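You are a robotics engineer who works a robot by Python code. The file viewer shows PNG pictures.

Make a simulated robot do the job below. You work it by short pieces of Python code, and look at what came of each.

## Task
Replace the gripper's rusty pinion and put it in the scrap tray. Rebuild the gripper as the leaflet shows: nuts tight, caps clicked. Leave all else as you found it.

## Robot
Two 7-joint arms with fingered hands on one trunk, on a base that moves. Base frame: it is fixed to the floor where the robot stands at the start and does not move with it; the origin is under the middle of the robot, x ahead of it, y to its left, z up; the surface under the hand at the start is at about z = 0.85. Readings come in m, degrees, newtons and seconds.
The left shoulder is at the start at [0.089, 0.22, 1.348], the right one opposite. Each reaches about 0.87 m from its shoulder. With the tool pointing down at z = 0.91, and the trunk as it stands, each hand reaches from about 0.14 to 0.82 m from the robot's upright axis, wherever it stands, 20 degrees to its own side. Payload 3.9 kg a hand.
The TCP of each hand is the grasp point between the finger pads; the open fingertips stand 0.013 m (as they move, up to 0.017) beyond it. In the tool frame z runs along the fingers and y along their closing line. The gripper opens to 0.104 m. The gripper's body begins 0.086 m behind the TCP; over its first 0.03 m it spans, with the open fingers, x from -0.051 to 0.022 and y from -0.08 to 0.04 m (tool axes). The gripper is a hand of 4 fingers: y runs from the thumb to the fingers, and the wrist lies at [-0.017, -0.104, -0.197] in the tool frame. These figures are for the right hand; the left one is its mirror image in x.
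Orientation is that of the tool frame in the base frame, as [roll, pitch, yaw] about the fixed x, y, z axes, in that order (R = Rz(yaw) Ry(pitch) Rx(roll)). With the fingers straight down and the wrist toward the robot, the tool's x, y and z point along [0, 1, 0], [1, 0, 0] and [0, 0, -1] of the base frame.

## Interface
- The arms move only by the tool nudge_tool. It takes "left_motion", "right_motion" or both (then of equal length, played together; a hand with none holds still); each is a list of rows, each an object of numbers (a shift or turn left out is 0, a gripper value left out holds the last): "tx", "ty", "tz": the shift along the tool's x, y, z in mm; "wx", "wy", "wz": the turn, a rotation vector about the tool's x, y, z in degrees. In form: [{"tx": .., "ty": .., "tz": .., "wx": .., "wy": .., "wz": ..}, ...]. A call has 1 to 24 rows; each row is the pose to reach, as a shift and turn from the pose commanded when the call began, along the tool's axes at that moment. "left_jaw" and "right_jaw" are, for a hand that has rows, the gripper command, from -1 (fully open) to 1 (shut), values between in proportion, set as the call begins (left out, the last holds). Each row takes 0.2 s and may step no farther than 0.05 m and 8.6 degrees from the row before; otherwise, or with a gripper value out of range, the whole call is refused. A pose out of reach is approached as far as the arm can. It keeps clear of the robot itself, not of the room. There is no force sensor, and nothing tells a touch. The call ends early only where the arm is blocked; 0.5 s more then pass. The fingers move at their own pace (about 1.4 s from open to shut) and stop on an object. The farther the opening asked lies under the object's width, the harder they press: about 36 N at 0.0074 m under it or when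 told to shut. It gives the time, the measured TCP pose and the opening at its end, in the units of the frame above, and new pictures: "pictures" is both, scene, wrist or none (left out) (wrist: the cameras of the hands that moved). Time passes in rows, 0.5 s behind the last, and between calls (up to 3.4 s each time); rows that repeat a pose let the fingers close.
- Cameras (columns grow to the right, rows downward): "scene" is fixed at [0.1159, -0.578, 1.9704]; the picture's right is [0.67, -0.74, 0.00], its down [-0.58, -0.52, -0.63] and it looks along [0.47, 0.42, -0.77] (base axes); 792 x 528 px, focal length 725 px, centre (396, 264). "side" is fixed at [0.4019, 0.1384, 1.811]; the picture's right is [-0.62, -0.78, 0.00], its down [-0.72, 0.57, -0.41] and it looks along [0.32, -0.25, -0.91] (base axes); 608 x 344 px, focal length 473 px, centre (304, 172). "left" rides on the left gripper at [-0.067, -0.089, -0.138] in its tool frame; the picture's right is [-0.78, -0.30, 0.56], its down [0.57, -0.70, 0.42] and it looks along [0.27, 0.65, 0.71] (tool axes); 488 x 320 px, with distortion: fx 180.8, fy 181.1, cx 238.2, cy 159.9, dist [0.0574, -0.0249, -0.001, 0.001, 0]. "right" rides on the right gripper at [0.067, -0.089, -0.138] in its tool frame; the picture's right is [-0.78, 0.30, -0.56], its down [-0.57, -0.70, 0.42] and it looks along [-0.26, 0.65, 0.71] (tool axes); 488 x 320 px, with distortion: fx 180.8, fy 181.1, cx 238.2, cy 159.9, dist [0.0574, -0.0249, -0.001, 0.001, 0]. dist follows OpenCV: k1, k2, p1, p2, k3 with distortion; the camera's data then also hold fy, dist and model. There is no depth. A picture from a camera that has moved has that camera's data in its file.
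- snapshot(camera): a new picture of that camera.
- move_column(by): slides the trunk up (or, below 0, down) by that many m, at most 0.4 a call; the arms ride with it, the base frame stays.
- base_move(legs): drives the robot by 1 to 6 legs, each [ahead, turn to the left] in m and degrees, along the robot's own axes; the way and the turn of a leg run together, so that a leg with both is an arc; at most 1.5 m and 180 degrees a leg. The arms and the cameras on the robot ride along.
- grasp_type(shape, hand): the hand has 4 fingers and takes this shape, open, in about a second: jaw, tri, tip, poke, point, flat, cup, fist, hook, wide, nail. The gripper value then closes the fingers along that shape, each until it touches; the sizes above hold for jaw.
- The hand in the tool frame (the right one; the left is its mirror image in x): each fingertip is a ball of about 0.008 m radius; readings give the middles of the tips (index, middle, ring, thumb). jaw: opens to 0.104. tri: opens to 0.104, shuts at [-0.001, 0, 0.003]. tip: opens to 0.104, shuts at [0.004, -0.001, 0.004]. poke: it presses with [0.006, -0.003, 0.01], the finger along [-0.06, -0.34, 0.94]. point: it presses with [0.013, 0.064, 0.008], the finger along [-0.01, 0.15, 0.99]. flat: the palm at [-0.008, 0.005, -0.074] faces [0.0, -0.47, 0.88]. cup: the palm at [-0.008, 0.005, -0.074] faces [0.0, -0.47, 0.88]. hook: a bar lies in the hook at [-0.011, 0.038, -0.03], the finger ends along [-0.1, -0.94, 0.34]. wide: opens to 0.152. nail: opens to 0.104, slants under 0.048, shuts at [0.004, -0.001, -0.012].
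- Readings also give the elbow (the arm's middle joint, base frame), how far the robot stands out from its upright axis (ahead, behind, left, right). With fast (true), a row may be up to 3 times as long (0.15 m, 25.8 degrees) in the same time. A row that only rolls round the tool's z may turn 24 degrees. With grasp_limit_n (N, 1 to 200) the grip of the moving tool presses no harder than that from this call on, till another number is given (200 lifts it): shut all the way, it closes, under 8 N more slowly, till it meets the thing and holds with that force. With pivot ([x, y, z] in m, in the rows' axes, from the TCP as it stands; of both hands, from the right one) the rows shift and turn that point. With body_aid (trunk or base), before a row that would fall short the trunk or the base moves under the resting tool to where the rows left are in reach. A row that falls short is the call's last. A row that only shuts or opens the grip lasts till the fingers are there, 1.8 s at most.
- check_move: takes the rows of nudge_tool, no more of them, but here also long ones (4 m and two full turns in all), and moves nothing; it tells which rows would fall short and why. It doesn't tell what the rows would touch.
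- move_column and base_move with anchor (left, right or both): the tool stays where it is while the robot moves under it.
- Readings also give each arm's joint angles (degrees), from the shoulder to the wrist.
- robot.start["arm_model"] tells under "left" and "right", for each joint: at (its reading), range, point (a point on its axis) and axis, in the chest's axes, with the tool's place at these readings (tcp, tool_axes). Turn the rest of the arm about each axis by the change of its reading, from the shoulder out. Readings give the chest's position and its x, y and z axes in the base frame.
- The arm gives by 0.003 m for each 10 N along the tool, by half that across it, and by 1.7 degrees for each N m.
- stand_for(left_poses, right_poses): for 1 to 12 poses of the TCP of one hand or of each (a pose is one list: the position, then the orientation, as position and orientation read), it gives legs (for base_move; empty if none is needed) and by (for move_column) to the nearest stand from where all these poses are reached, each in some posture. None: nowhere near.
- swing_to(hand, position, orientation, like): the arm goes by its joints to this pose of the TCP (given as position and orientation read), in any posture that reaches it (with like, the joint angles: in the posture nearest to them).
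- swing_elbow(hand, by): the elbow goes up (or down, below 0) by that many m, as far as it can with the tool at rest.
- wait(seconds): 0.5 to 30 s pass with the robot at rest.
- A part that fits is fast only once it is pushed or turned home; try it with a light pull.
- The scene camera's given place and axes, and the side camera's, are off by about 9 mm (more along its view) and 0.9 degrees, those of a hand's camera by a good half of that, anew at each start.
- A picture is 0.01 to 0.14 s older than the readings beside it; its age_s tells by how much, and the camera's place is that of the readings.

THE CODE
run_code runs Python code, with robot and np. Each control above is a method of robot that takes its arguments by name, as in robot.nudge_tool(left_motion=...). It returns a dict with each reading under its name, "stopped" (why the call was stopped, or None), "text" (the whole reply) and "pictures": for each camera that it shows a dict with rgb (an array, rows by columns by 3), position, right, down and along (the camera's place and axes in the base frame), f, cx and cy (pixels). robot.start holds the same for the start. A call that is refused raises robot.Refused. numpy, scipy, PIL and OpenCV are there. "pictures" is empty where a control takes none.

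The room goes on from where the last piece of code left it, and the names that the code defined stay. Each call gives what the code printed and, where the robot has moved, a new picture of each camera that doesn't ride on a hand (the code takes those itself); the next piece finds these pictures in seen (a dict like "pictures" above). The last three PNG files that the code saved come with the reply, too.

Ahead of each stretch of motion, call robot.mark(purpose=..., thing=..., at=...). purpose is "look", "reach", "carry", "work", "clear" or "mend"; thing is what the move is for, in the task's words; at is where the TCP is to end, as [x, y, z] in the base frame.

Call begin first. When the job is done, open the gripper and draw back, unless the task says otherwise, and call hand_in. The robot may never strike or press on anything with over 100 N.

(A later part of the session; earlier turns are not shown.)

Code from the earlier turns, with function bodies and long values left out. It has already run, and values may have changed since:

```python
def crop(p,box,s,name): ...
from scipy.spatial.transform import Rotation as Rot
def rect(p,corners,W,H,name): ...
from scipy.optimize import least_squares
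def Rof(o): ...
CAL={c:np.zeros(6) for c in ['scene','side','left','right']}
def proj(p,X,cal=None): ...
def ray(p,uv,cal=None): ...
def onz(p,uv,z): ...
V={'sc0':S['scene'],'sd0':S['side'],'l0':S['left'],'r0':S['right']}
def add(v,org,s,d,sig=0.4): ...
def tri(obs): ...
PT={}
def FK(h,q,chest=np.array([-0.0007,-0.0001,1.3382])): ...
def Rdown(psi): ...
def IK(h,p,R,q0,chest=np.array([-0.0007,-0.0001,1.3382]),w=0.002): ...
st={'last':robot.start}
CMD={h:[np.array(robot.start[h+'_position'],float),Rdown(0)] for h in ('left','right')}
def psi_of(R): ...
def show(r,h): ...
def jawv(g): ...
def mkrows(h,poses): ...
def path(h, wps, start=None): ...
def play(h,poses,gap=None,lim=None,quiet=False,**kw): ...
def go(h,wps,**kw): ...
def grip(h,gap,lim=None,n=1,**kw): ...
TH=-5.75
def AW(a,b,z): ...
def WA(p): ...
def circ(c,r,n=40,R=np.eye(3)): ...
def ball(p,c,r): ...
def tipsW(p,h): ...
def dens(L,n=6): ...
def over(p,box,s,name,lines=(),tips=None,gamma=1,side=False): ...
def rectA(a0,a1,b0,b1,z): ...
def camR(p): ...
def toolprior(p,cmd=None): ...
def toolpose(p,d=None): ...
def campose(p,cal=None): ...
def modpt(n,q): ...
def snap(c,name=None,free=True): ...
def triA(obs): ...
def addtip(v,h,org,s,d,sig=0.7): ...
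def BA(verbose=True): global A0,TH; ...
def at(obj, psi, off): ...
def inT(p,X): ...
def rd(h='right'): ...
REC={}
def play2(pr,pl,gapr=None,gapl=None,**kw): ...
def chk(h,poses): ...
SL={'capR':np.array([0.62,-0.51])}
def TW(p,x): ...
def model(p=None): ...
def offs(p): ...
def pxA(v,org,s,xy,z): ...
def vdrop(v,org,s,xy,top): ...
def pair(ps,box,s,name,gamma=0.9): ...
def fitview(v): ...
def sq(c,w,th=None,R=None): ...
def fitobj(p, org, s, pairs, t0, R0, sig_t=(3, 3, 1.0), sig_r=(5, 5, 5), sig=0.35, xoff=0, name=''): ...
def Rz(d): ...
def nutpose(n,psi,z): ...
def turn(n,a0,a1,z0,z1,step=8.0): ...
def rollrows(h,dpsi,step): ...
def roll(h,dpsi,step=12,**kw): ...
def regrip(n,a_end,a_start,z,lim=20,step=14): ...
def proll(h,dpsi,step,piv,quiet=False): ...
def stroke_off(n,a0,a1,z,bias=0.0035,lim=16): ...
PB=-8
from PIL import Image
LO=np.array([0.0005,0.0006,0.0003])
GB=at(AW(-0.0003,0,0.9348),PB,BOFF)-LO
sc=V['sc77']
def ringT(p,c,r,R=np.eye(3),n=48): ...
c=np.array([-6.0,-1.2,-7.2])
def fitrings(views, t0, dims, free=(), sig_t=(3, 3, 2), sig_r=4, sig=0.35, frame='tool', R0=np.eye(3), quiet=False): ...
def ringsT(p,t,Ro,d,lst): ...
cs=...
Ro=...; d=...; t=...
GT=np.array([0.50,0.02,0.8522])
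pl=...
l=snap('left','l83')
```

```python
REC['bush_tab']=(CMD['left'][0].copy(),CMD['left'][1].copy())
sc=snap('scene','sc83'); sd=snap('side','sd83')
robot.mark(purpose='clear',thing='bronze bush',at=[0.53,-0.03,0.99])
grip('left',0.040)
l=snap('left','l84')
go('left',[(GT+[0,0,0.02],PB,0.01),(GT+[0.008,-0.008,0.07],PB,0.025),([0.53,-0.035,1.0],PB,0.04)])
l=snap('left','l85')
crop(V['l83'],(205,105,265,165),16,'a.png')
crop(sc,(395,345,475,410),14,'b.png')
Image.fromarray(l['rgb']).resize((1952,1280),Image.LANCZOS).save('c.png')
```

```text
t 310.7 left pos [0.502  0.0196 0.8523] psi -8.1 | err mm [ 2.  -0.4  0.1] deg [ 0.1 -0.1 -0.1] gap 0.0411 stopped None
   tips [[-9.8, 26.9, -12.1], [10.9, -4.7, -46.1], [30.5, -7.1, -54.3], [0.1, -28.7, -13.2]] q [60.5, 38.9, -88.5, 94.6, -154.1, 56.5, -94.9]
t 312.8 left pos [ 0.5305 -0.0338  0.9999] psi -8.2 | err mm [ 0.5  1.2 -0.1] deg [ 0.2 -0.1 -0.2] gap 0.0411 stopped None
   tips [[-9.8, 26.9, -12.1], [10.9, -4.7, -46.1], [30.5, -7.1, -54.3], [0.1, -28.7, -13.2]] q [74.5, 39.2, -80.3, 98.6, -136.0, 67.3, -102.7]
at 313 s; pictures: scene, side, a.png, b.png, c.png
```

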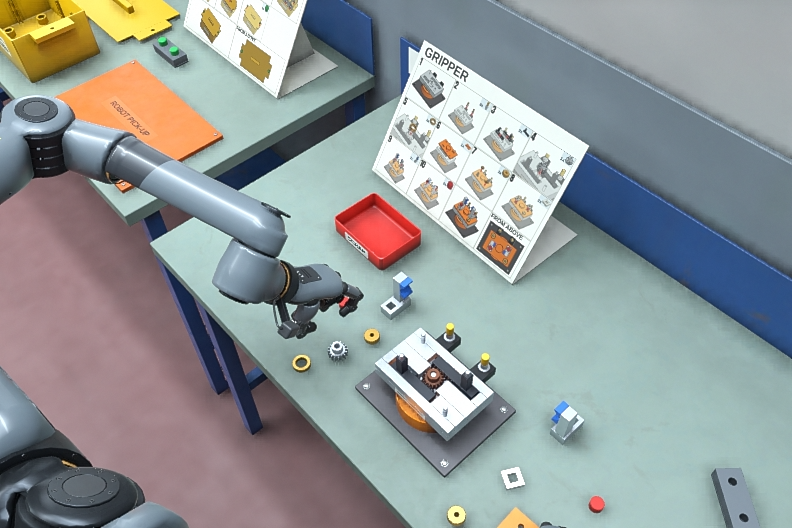

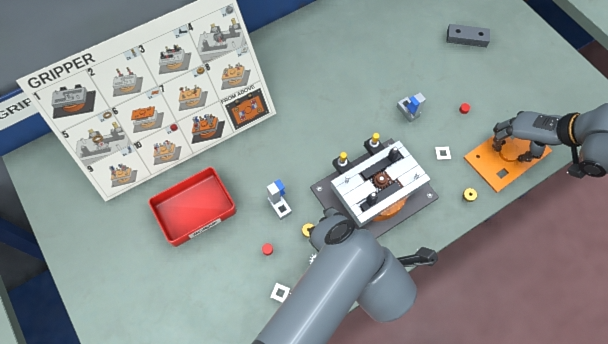

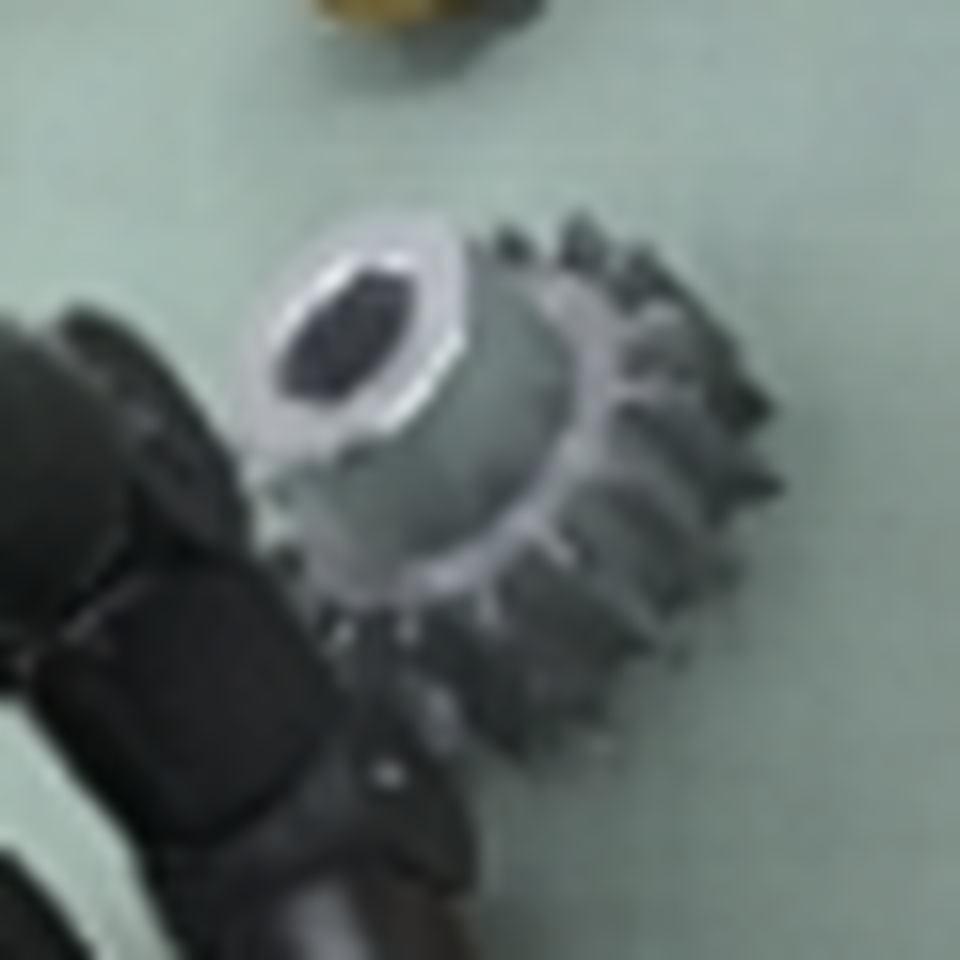

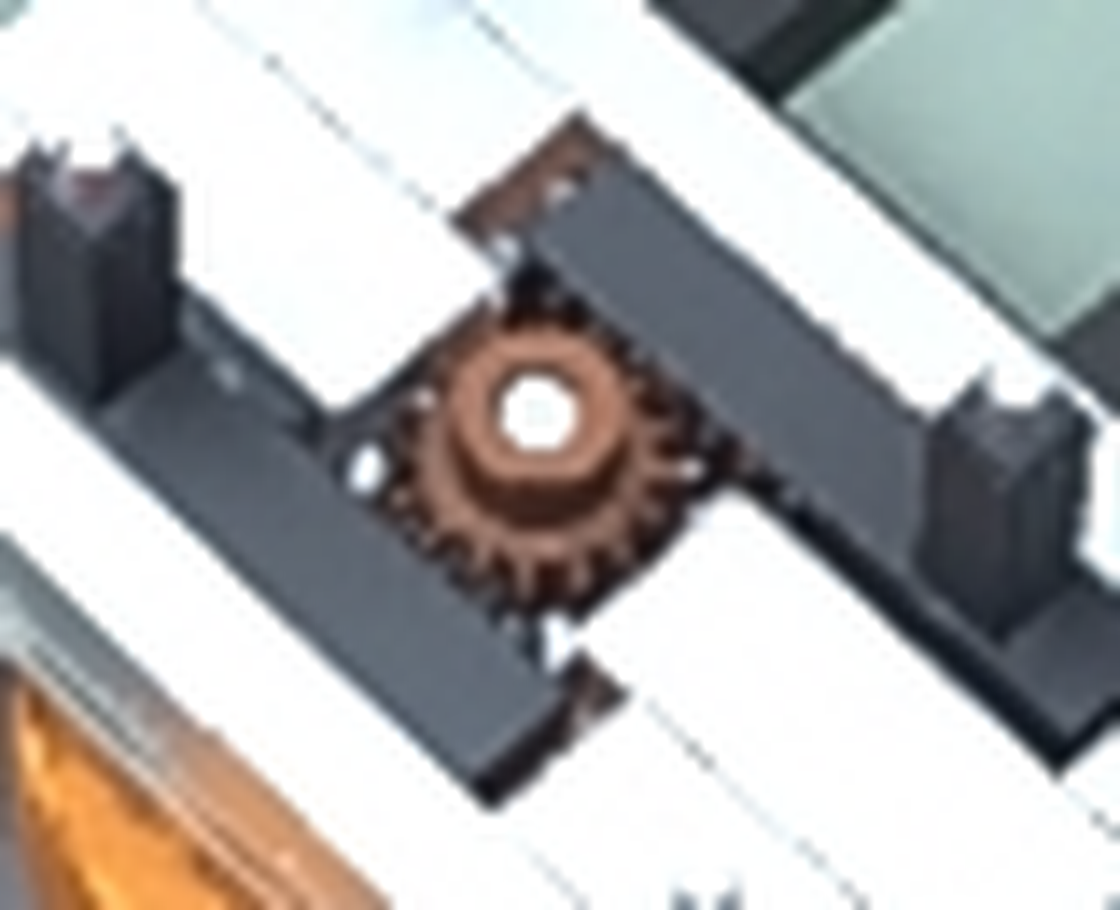

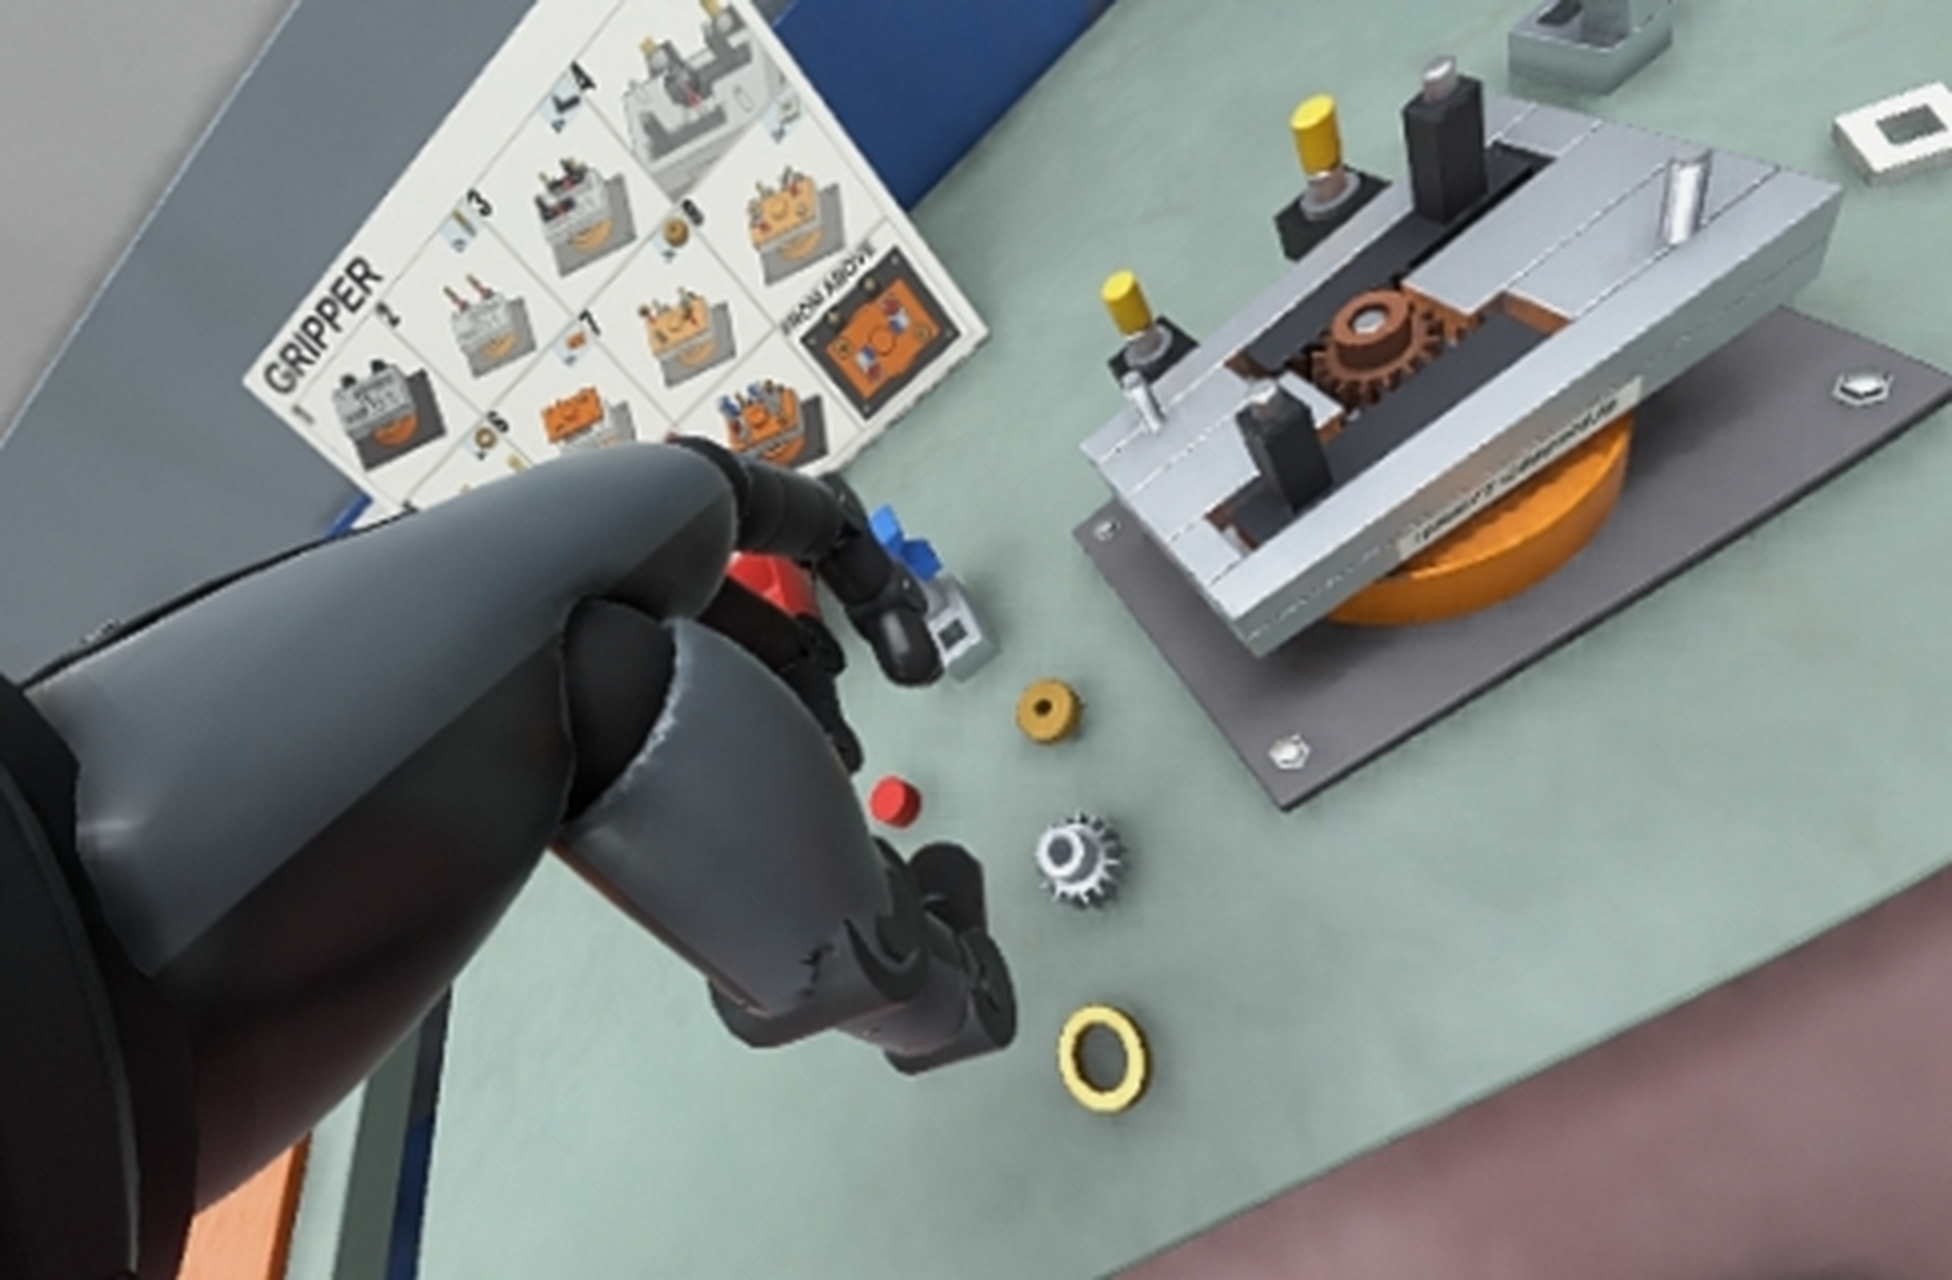

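```python
add('l85',(0,0),4,dict(bFL=(1073,531),bNL=(1286,806),tNL=(1288,750),tFL=(1106,528),tNR=(1863,386),sL=(1118,284),sR=(1312,109),lfBR=(989,331),lfTL=(243,380)),0.5)
add('l83',(0,0),3,dict(bNL=(928,292),tNL=(935,230),tFL=(760,117),bFL=(732,136),lfBR=(679,31),lfTL=(9,95)),0.6)
add('l83',(205,105),16,dict(pin=(350,335))); add('l78',(265,215),20,dict(pin=(412,484))); add('l85',(0,0),4,dict(pin=(1061,851)))
BA(False); print(CAL['left'][:3]*1000,np.degrees(CAL['left'][3:]),[np.round(V[v]['d'][:3]*1000,1) for v in('l78','l79','l83','l85')],PT['pin'])
RW=np.diag([1.,-1,-1])
cs=[('rh','0',[(400,213),(468,280),(455,360),(385,432),(270,462),(240,410),(300,275)]),('ri','0',[(385,262),(420,300),(385,370),(310,405),(277,375),(320,295)]),
    ('rh','h',[(572,370),(545,470),(470,550),(380,572),(545,300)]),('rr','h',[(615,340),(590,450),(520,540),(440,590)])]
cs2=[('rh','0',[(410,352),(535,480),(500,570),(297,480),(320,400)]),('ri','0',[(410,412),(482,485),(420,560),(343,480)]),('rh','h',[(587,510),(560,590),(490,632),(560,420)]),('rr','h',[(637,490),(600,625),(500,682),(470,312)])]
t,Ro,d=fitrings([(V['l83'],(205,105),16,cs),(V['l78'],(265,215),20,cs2)],PT['pin']*1000,dict(rh=10,ri=5.5,rr=13.5,h=12),free=dict(rh=1,ri=1,rr=2,h=4),frame='world',R0=RW,sig_r=0.01)
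def ringW(t,r,dz=0): return circ((np.array(t)+[0,0,-dz])/1000,r/1000)
over(V['l83'],(205,105,265,165),15,'a.png',[ringW(t,d['rh']),ringW(t,d['ri']),ringW(t,d['rh'],d['h']),ringW(t,d['rr'],d['h']),ringW(t,18,d['h']),ringW(t,18,t[2]-849.5)],side=True,gamma=0.8)
t2=AW(0,0,0.945)*1000
over(V['l85'],(315,60,375,115),15,'b.png',[ringW(t2,d['rh']),ringW(t2,d['ri']),ringW(t2,d['rh'],d['h']),ringW(t2,d['rr'],d['h']),ringW(t2,18,d['h'])],side=True,gamma=0.7)
```

```text
[1.6927 0.5345 3.0982] [-0.0543  0.1822  0.0128] [array([ 0.1, -0. ,  0. ]), array([ 0.4, -0.6, -0.2]), array([0.2, 0.1, 0.3]), array([-0.6, -0. , -0.4])] [ 0.5568 -0.0163  0.8753]
t [557.14 -16.32 874.63] tilt [-0.  0.] {'rh': 9.74, 'ri': 5.47, 'rr': 13.11, 'h': 11.41} sd [0.2 0.1 0.2 0.  0.  0.1 0.2 0.2 0.3] rms px 0.37
at 313 s; pictures: a.png, b.png
```

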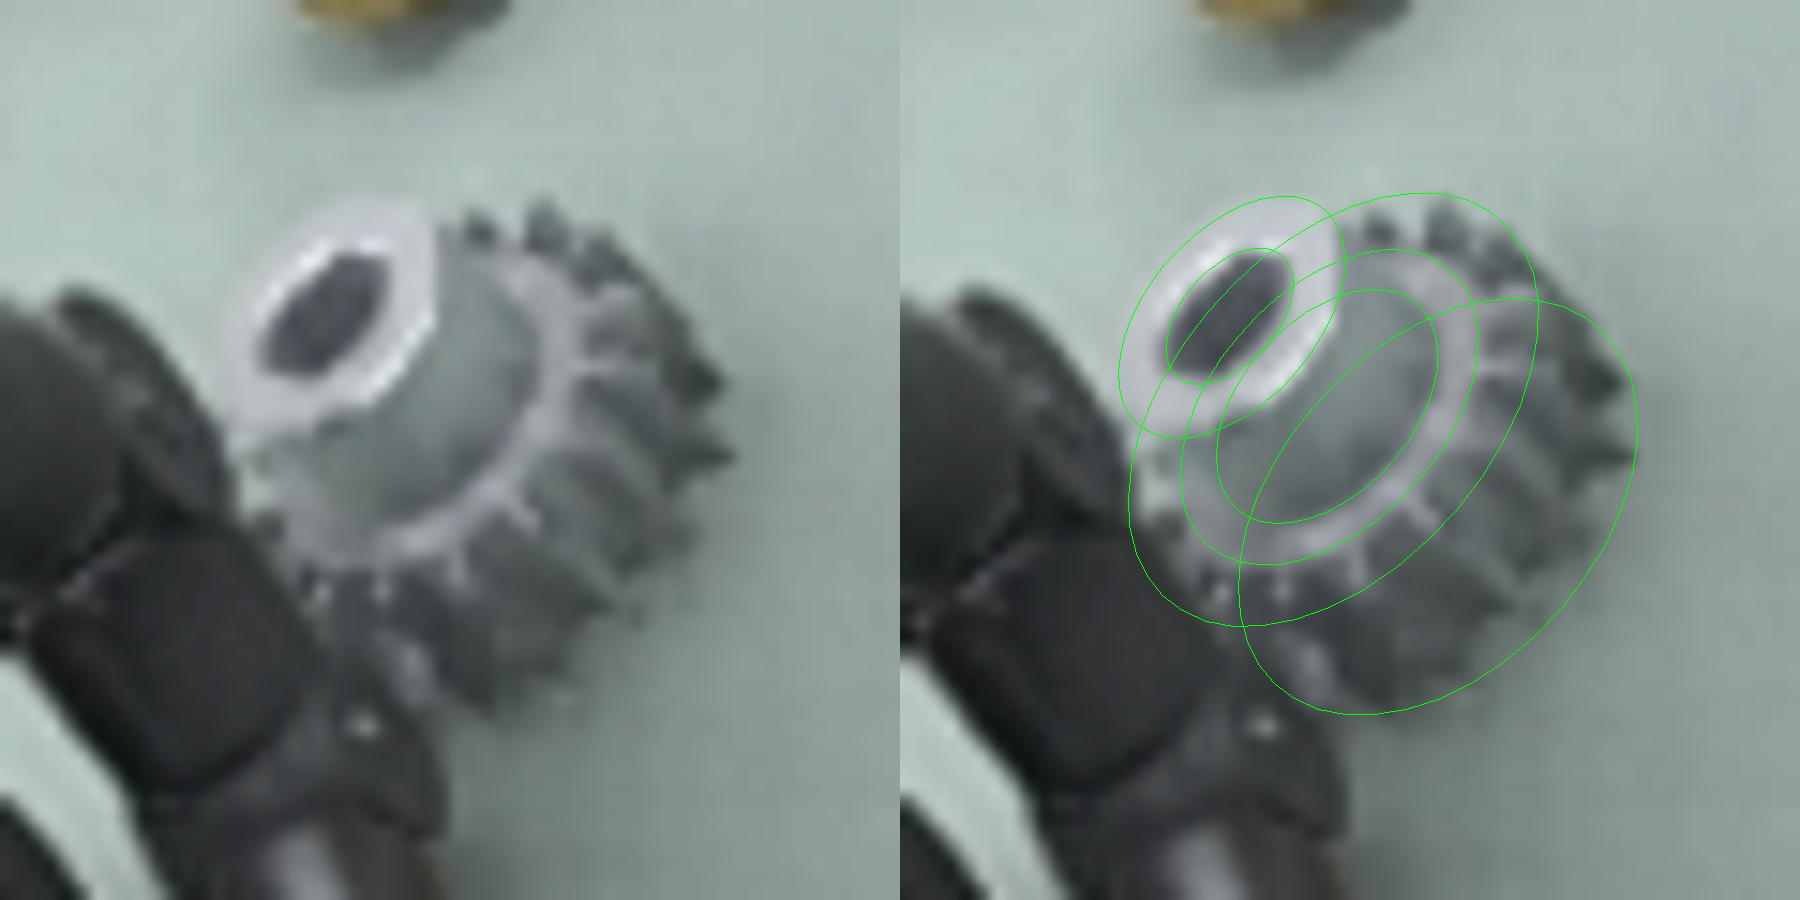

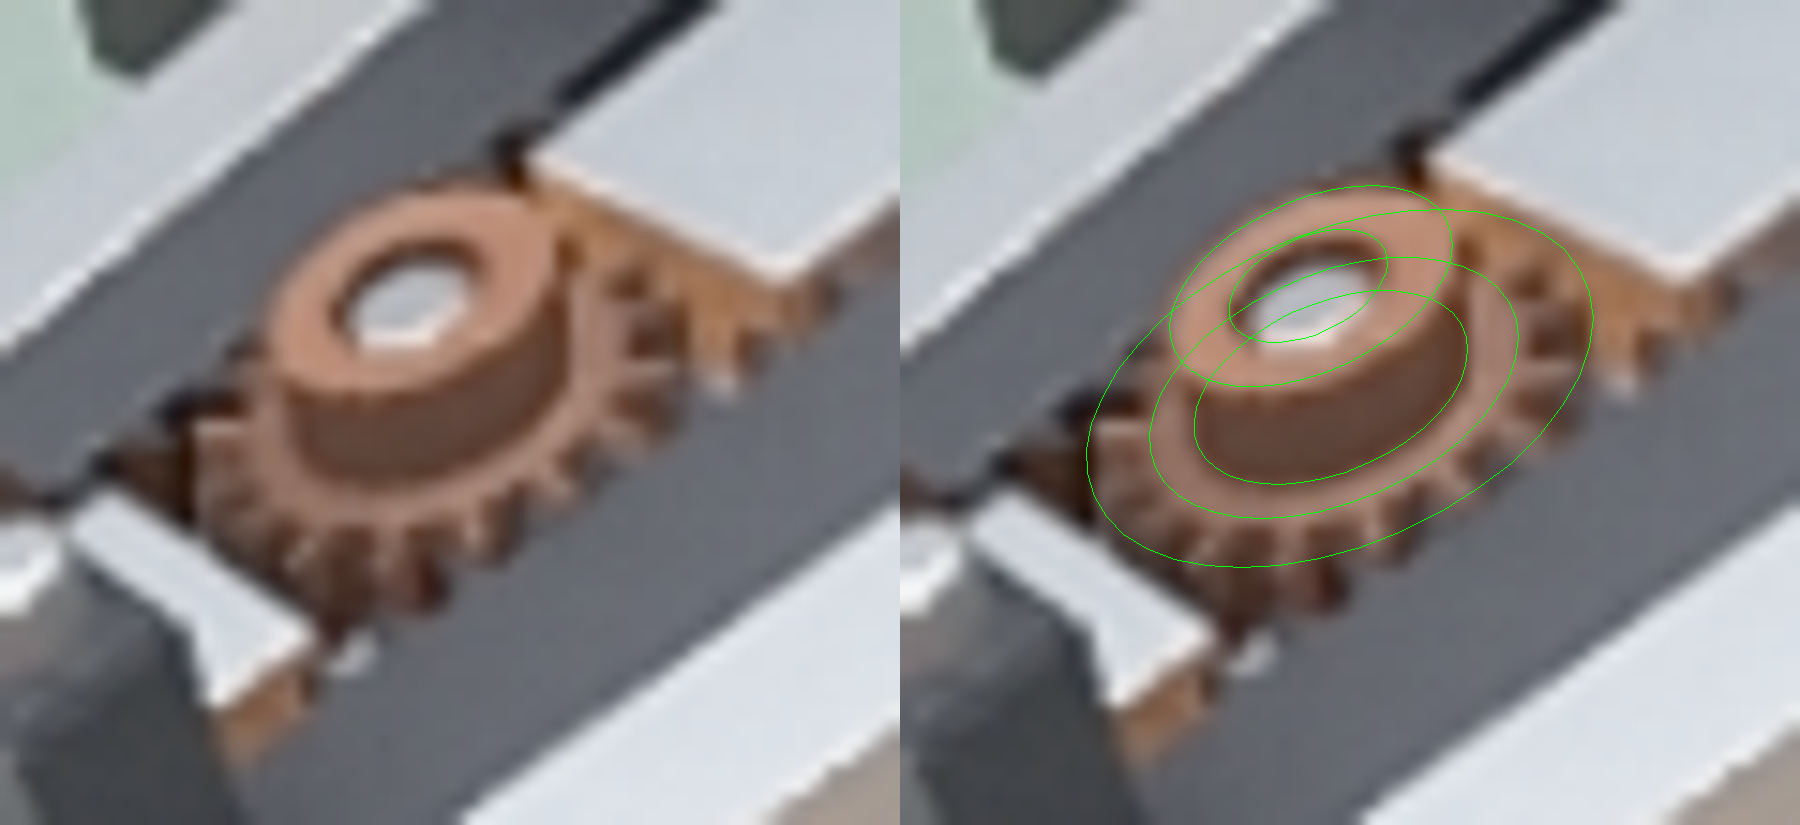

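```python
POFF=np.array([0.002,0.0015,0])
GP=at(AW(0,0,0.9478),PB,POFF)-LO
robot.mark(purpose='reach',thing='rusty pinion',at=[float(x) for x in GP])
r=robot.grasp_type(shape='tri',hand='left'); st['last']=r
pl=path('left',[(GP+[-0.03,0.10,0.07],PB,0.04),(GP+[-0.004,0.025,0.062],PB,0.03),(GP+[0,0,0.04],PB,0.017),(GP+[0,0,0.02],PB,0.008)])
print(len(pl))
play('left',pl,gap=0.032)
l=snap('left','l86')
Image.fromarray(l['rgb']).resize((1952,1280),Image.LANCZOS).save('a.png')
t2=AW(0,0,0.9447)*1000; PD=dict(rh=9.8,ri=5.5,rr=13.2,h=11.5)
over(l,(215,160,290,230),13,'b.png',[ringW(t2,9.8),ringW(t2,5.5),ringW(t2,13.2,11.5),ringW(t2,18,11.5)],side=True,gamma=0.6,tips='left')
```

```text
11
t 316.6 left pos [ 0.5912 -0.2076  0.9671] psi -8.2 | err mm [ 0.1  0.9 -0.4] deg [ 0.1 -0.1 -0.2] gap 0.0325 stopped None
   tips [[-9.2, 23.2, 4.2], [11.4, 24.8, 4.1], [30.5, -7.1, -54.3], [-0.5, -24.4, 3.0]] q [79.2, -0.4, -77.3, 46.3, -134.7, 59.7, -114.0]
at 317 s; pictures: scene, side, a.png, b.png
```

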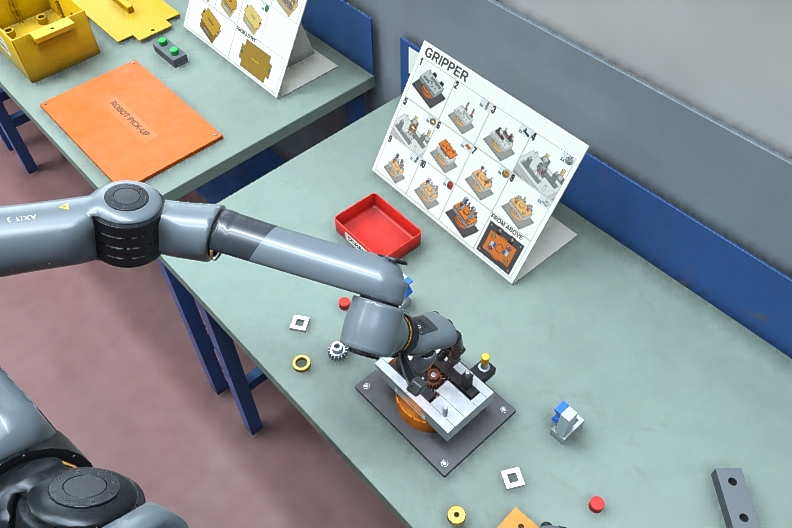

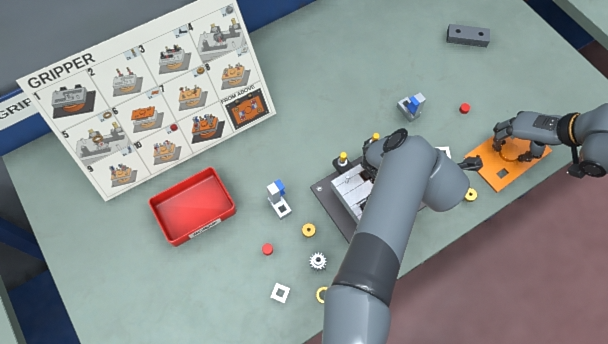

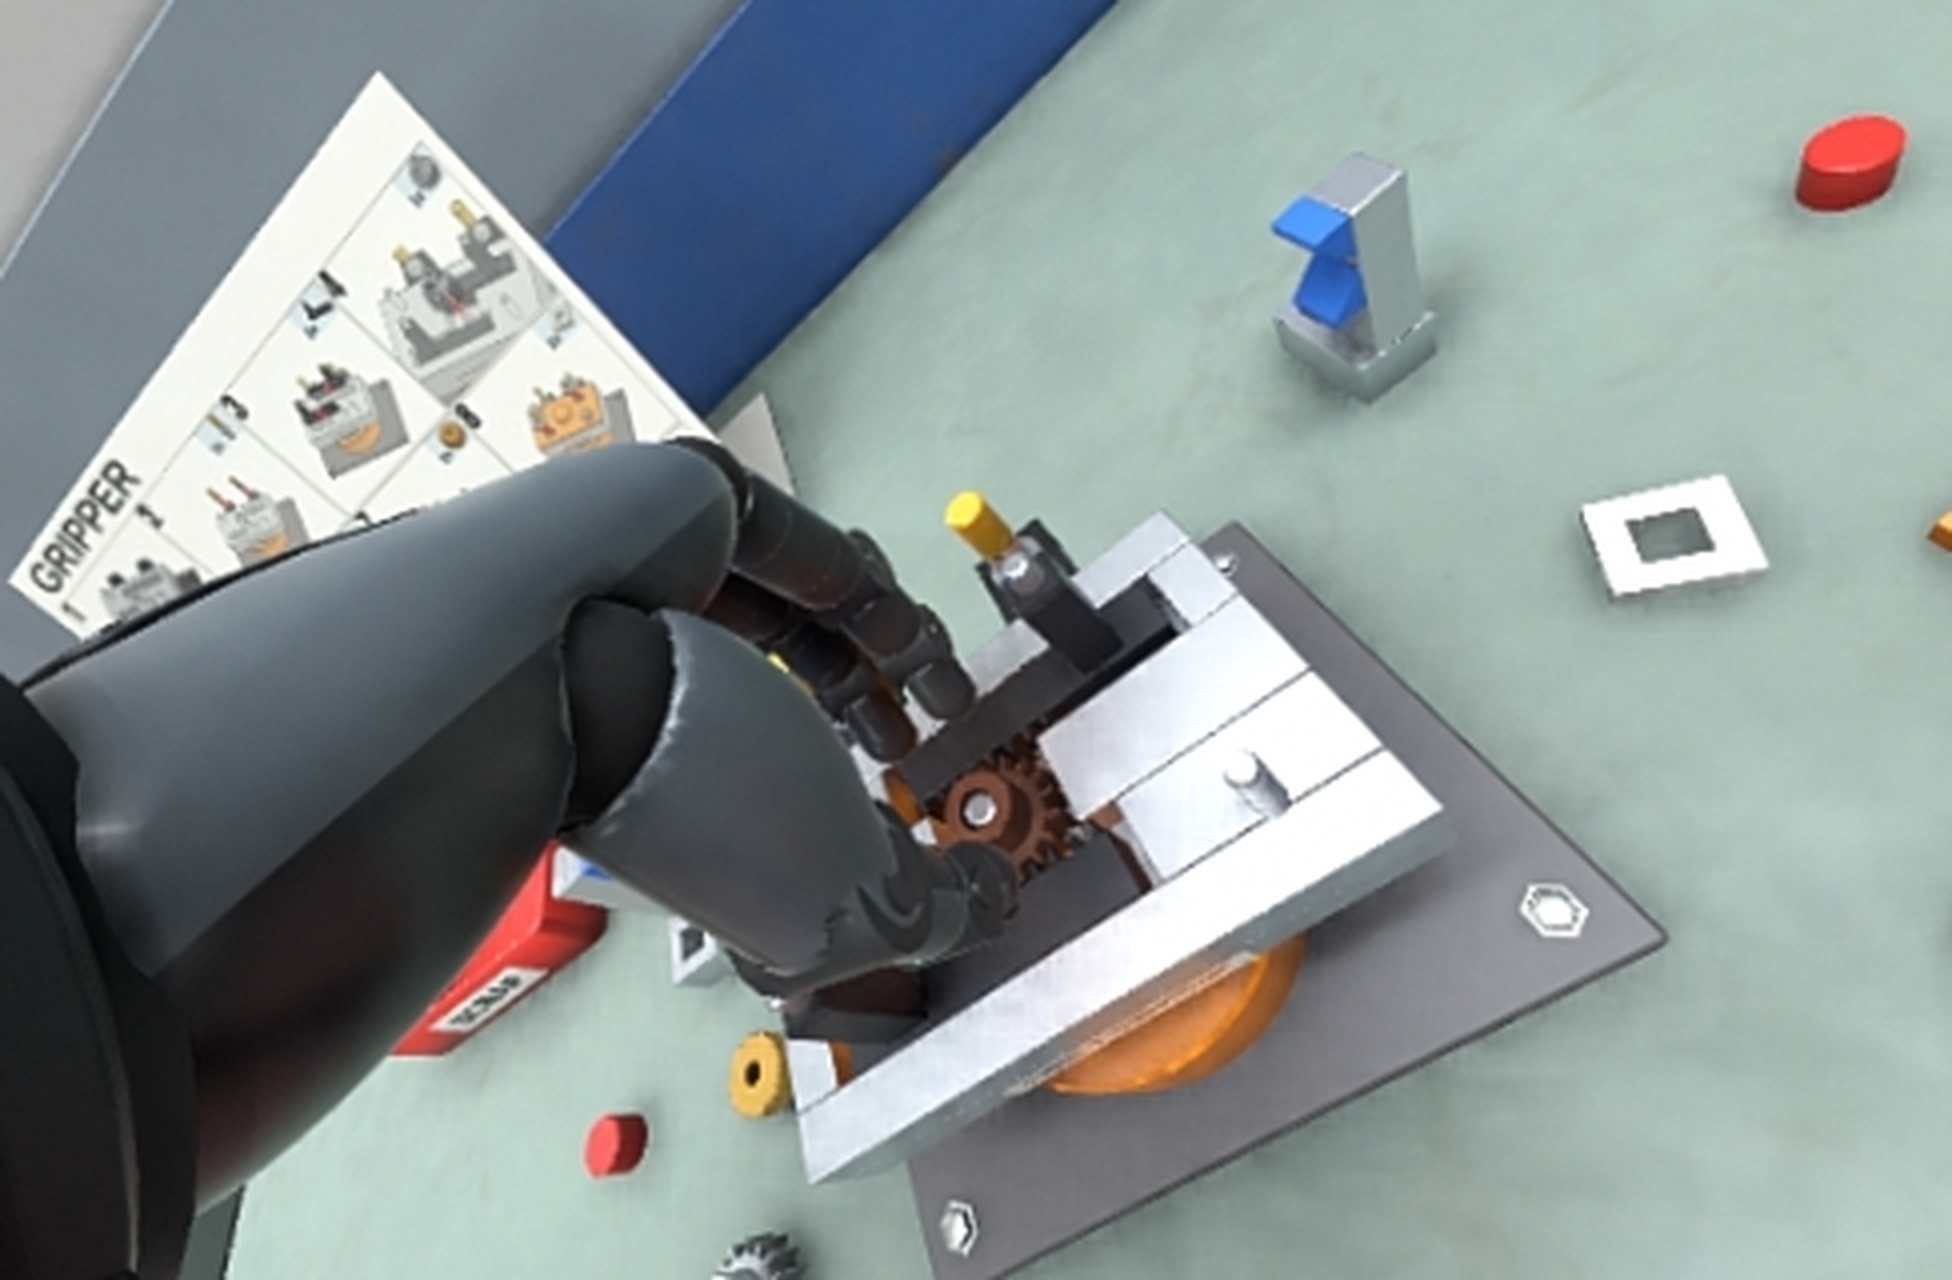

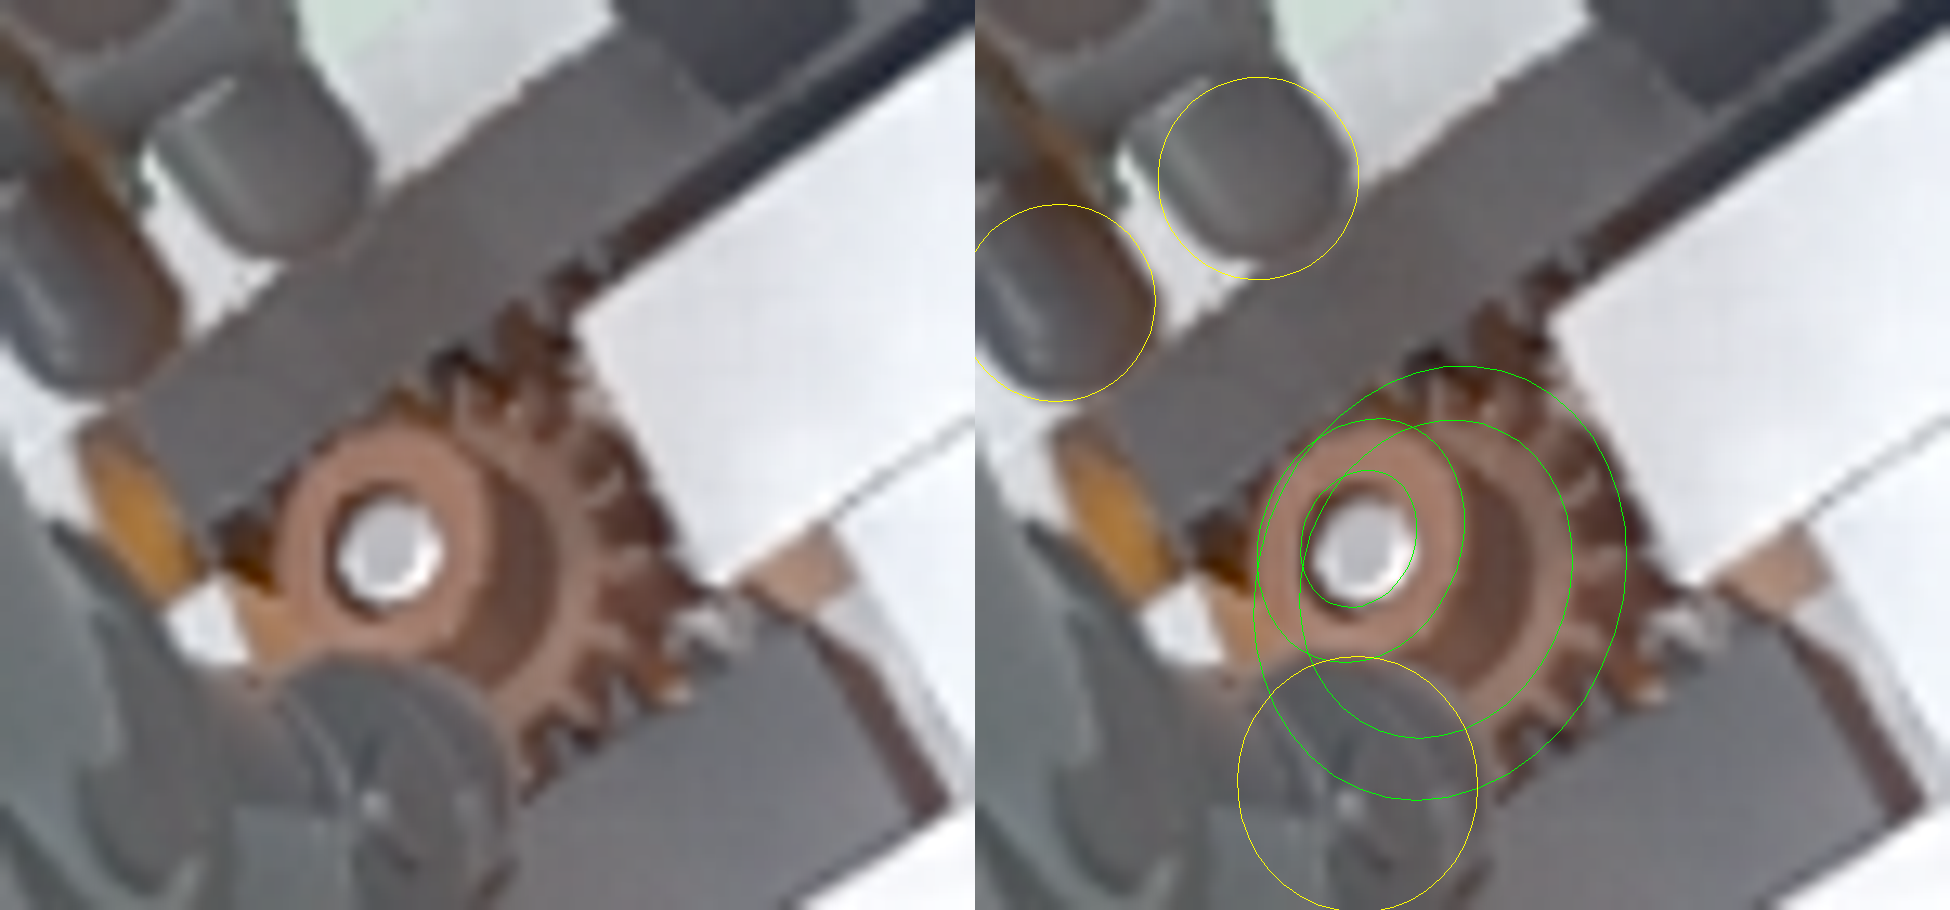

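```python
import cv2
add('l86',(0,0),4,dict(bNR=(1667,936),tNR=(1554,910),tNL=(958,1227),bFR=(1233,522),nutR=(1242,769),sR=(964,509),lfTR=(379,71),lfTL=(8,581)),0.5)
fitview('l86'); print(offs(V['l86'])*1000, inT(V['l86'],AW(0,0,0.9447)))
def rect(p,c,half=0.03,n=720,gamma=0.6,th=None):
    # top view, a up, b to the left
    th=np.radians(TH if th is None else th); g=np.linspace(half,-half,n); Bm,Am=np.meshgrid(g,g)
    X=np.stack([c[0]+Am*np.cos(th)-Bm*np.sin(th),c[1]+Am*np.sin(th)+Bm*np.cos(th),0*Am+c[2]],-1).reshape(-1,3)
    uv=(proj(p,X)-0.5).astype(np.float32).reshape(n,n,2)
    im=cv2.remap(p['rgb'],uv[...,0],uv[...,1],cv2.INTER_CUBIC)
    return (255*(im/255.)**gamma).astype(np.uint8)
def phase(p,c,N=16,rr=(0.0138,0.0165),arc=(-180,180),th=None):
    th=np.radians(TH if th is None else th); a=np.radians(np.arange(arc[0],arc[1],1.0)); g=p['rgb'].astype(np.float32).mean(2); prof=0
    for r in np.linspace(*rr,6):
        X=np.stack([c[0]+r*np.cos(a+th),c[1]+r*np.sin(a+th),0*a+c[2]],-1); uv=(proj(p,X)-0.5).astype(np.float32)
        prof=prof+cv2.remap(g,uv[None,:,0],uv[None,:,1],cv2.INTER_CUBIC)[0]
    from scipy.ndimage import gaussian_filter1d as gf
    prof=prof-gf(prof,12); z=(prof*np.hanning(len(a))**0.5*np.exp(1j*N*a)).sum()
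    return round(float(np.degrees(np.angle(z))/N),1),round(float(abs(z)/np.abs(prof).sum()),2)
c=AW(0,0,0.933)
ims=[rect(V[v],c,n=600) for v in('l86','l85','sc83')]
Image.fromarray(np.hstack(ims)).save('a.png')
print(phase(V['l86'],c,arc=(-170,-20)),phase(V['l85'],c,arc=(60,250)),phase(V['sc83'],c,arc=(130,330)),phase(V['l82'],c,arc=(-190,-80)))
cn=np.array([0.557,-0.0163,0.8632])
Image.fromarray(np.hstack([rect(V[v],cn,n=600,gamma=1.2) for v in('l78','l85','sd77')])).save('b.png')
print([phase(V[v],cn) for v in('l78','l85','sd77','sc77','r75')])
print('pinR',pxA('l86',(0,0),4,(1016,567),0.978))
```

```text
l86 d [ 0.6 -0.2 -0.4] [-0.04 -0.03 -0.01] rms 0.58
[ 0.0796  0.0171 -0.4953] [ 2.6  1.8 22.3]
(-5.3, 0.47) (-4.4, 0.48) (-4.6, 0.46) (-4.8, 0.42)
[(10.4, 0.38), (10.1, 0.3), (8.5, 0.45), (9.1, 0.39), (7.5, 0.32)]
pinR [ 26.8 -47.  978. ]
at 317 s; pictures: a.png, b.png
```

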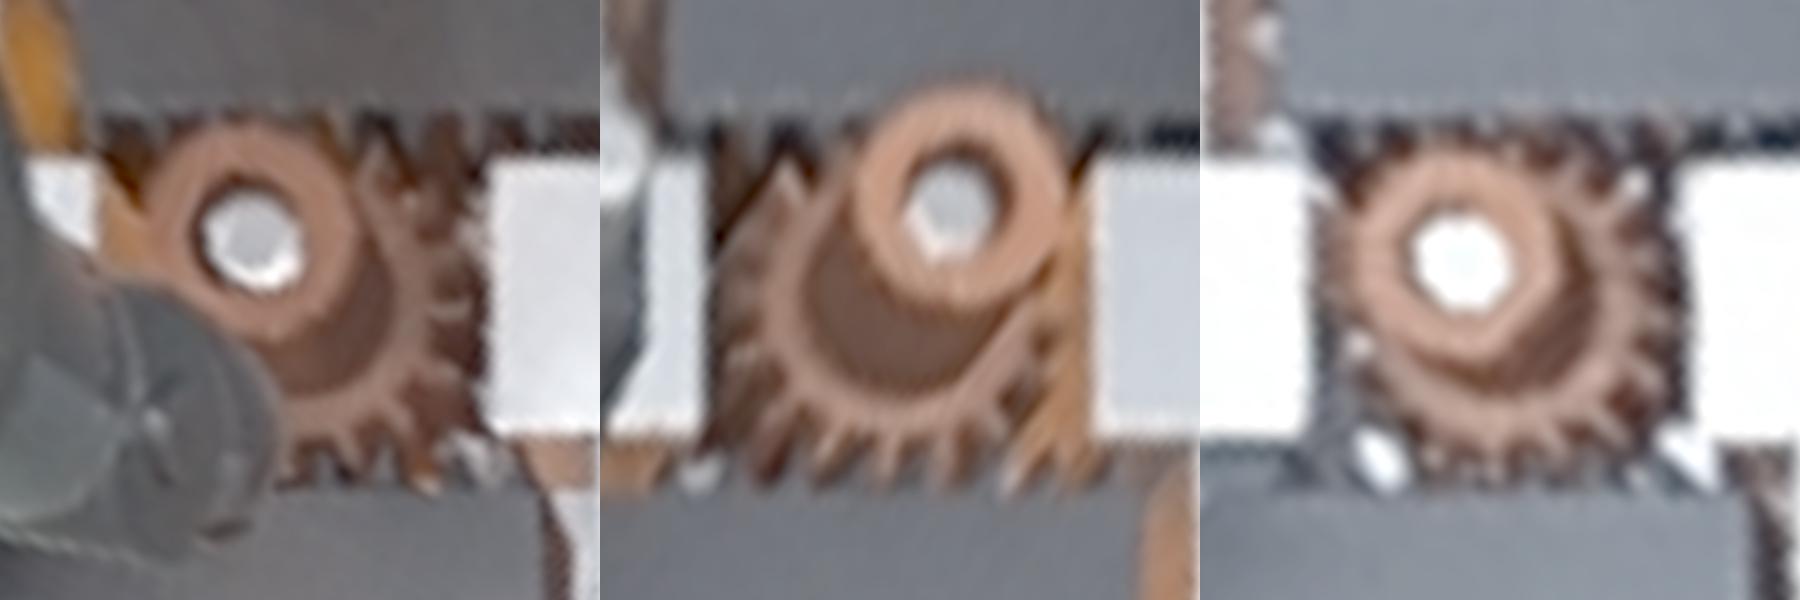

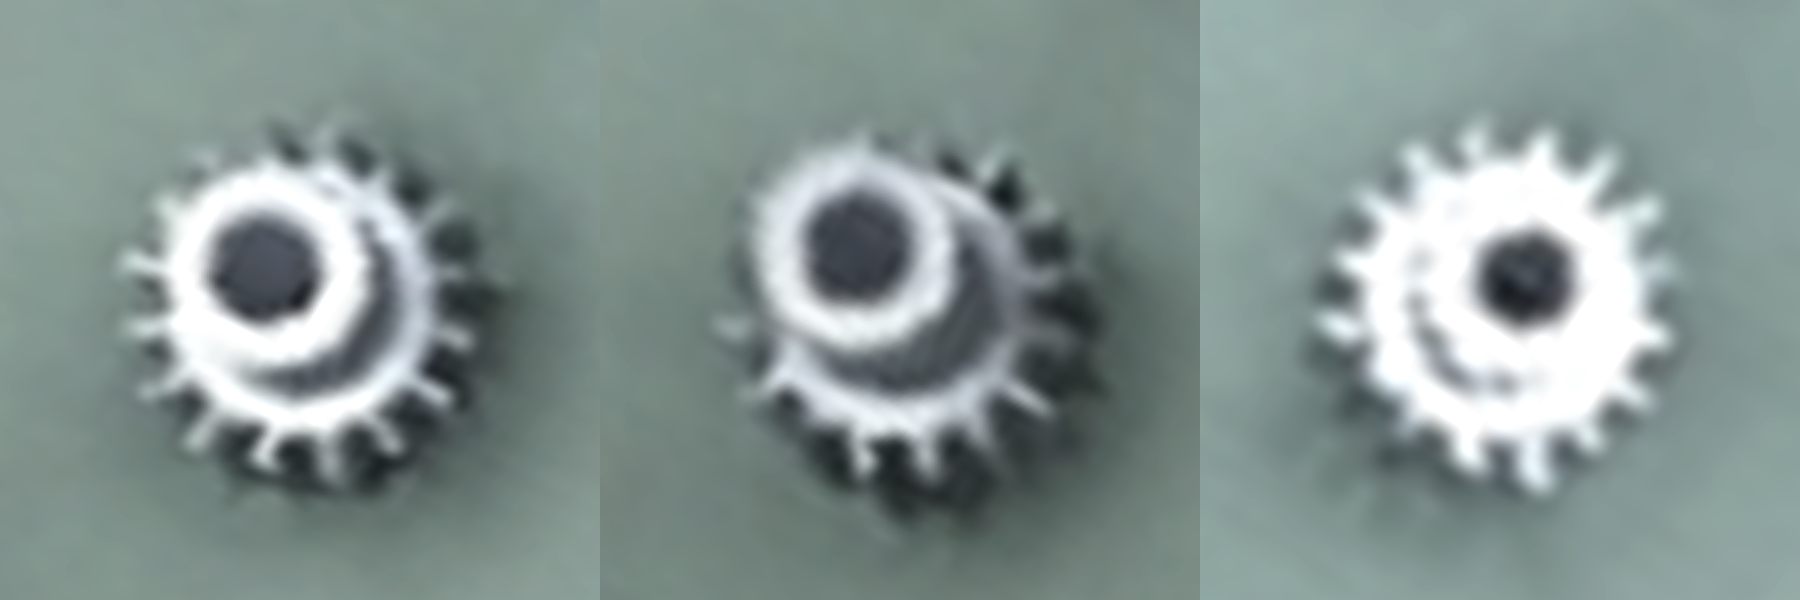

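```python
POFF=np.array([0.0012,0.0015,0])
LO=np.array([0.0002,0.0002,-0.0002])
GP=at(AW(0,0,0.9476),PB,POFF)-LO
print((GP-CMD['left'][0])*1000)
go('left',[(GP+[0,0,0.005],PB,0.005),(GP,PB,0.0025)])
l=snap('left','l87')
grip('left',0,lim=8)
l=snap('left','l88')
pair([V['l87'],l],(195,140,295,230),9,'a.png',0.6)
```

```text
[  0.4113   1.1922 -19.7   ]
t 317.8 left pos [ 0.5922 -0.2076  0.9477] psi -8.1 | err mm [ 0.7 -0.3 -0.1] deg [ 0.1 -0.1 -0.1] gap 0.0325 stopped None
   tips [[-9.2, 23.2, 4.2], [11.4, 24.8, 4.1], [30.5, -7.1, -54.3], [-0.5, -24.4, 3.0]] q [77.8, -1.9, -78.3, 43.6, -135.4, 57.5, -114.0]
t 319.1 left pos [ 0.5923 -0.2078  0.9479] psi -8.2 | err mm [ 0.8 -0.5  0.1] deg [ 0.1 -0.1 -0.2] gap 0.0121 stopped None
   tips [[-8.3, 13.2, 3.9], [10.9, 12.8, 4.3], [29.3, -7.2, -55.4], [-0.4, -16.3, 2.9]] q [77.8, -2.0, -78.3, 43.6, -135.4, 57.5, -114.0]
at 319 s; pictures: scene, side, a.png
```

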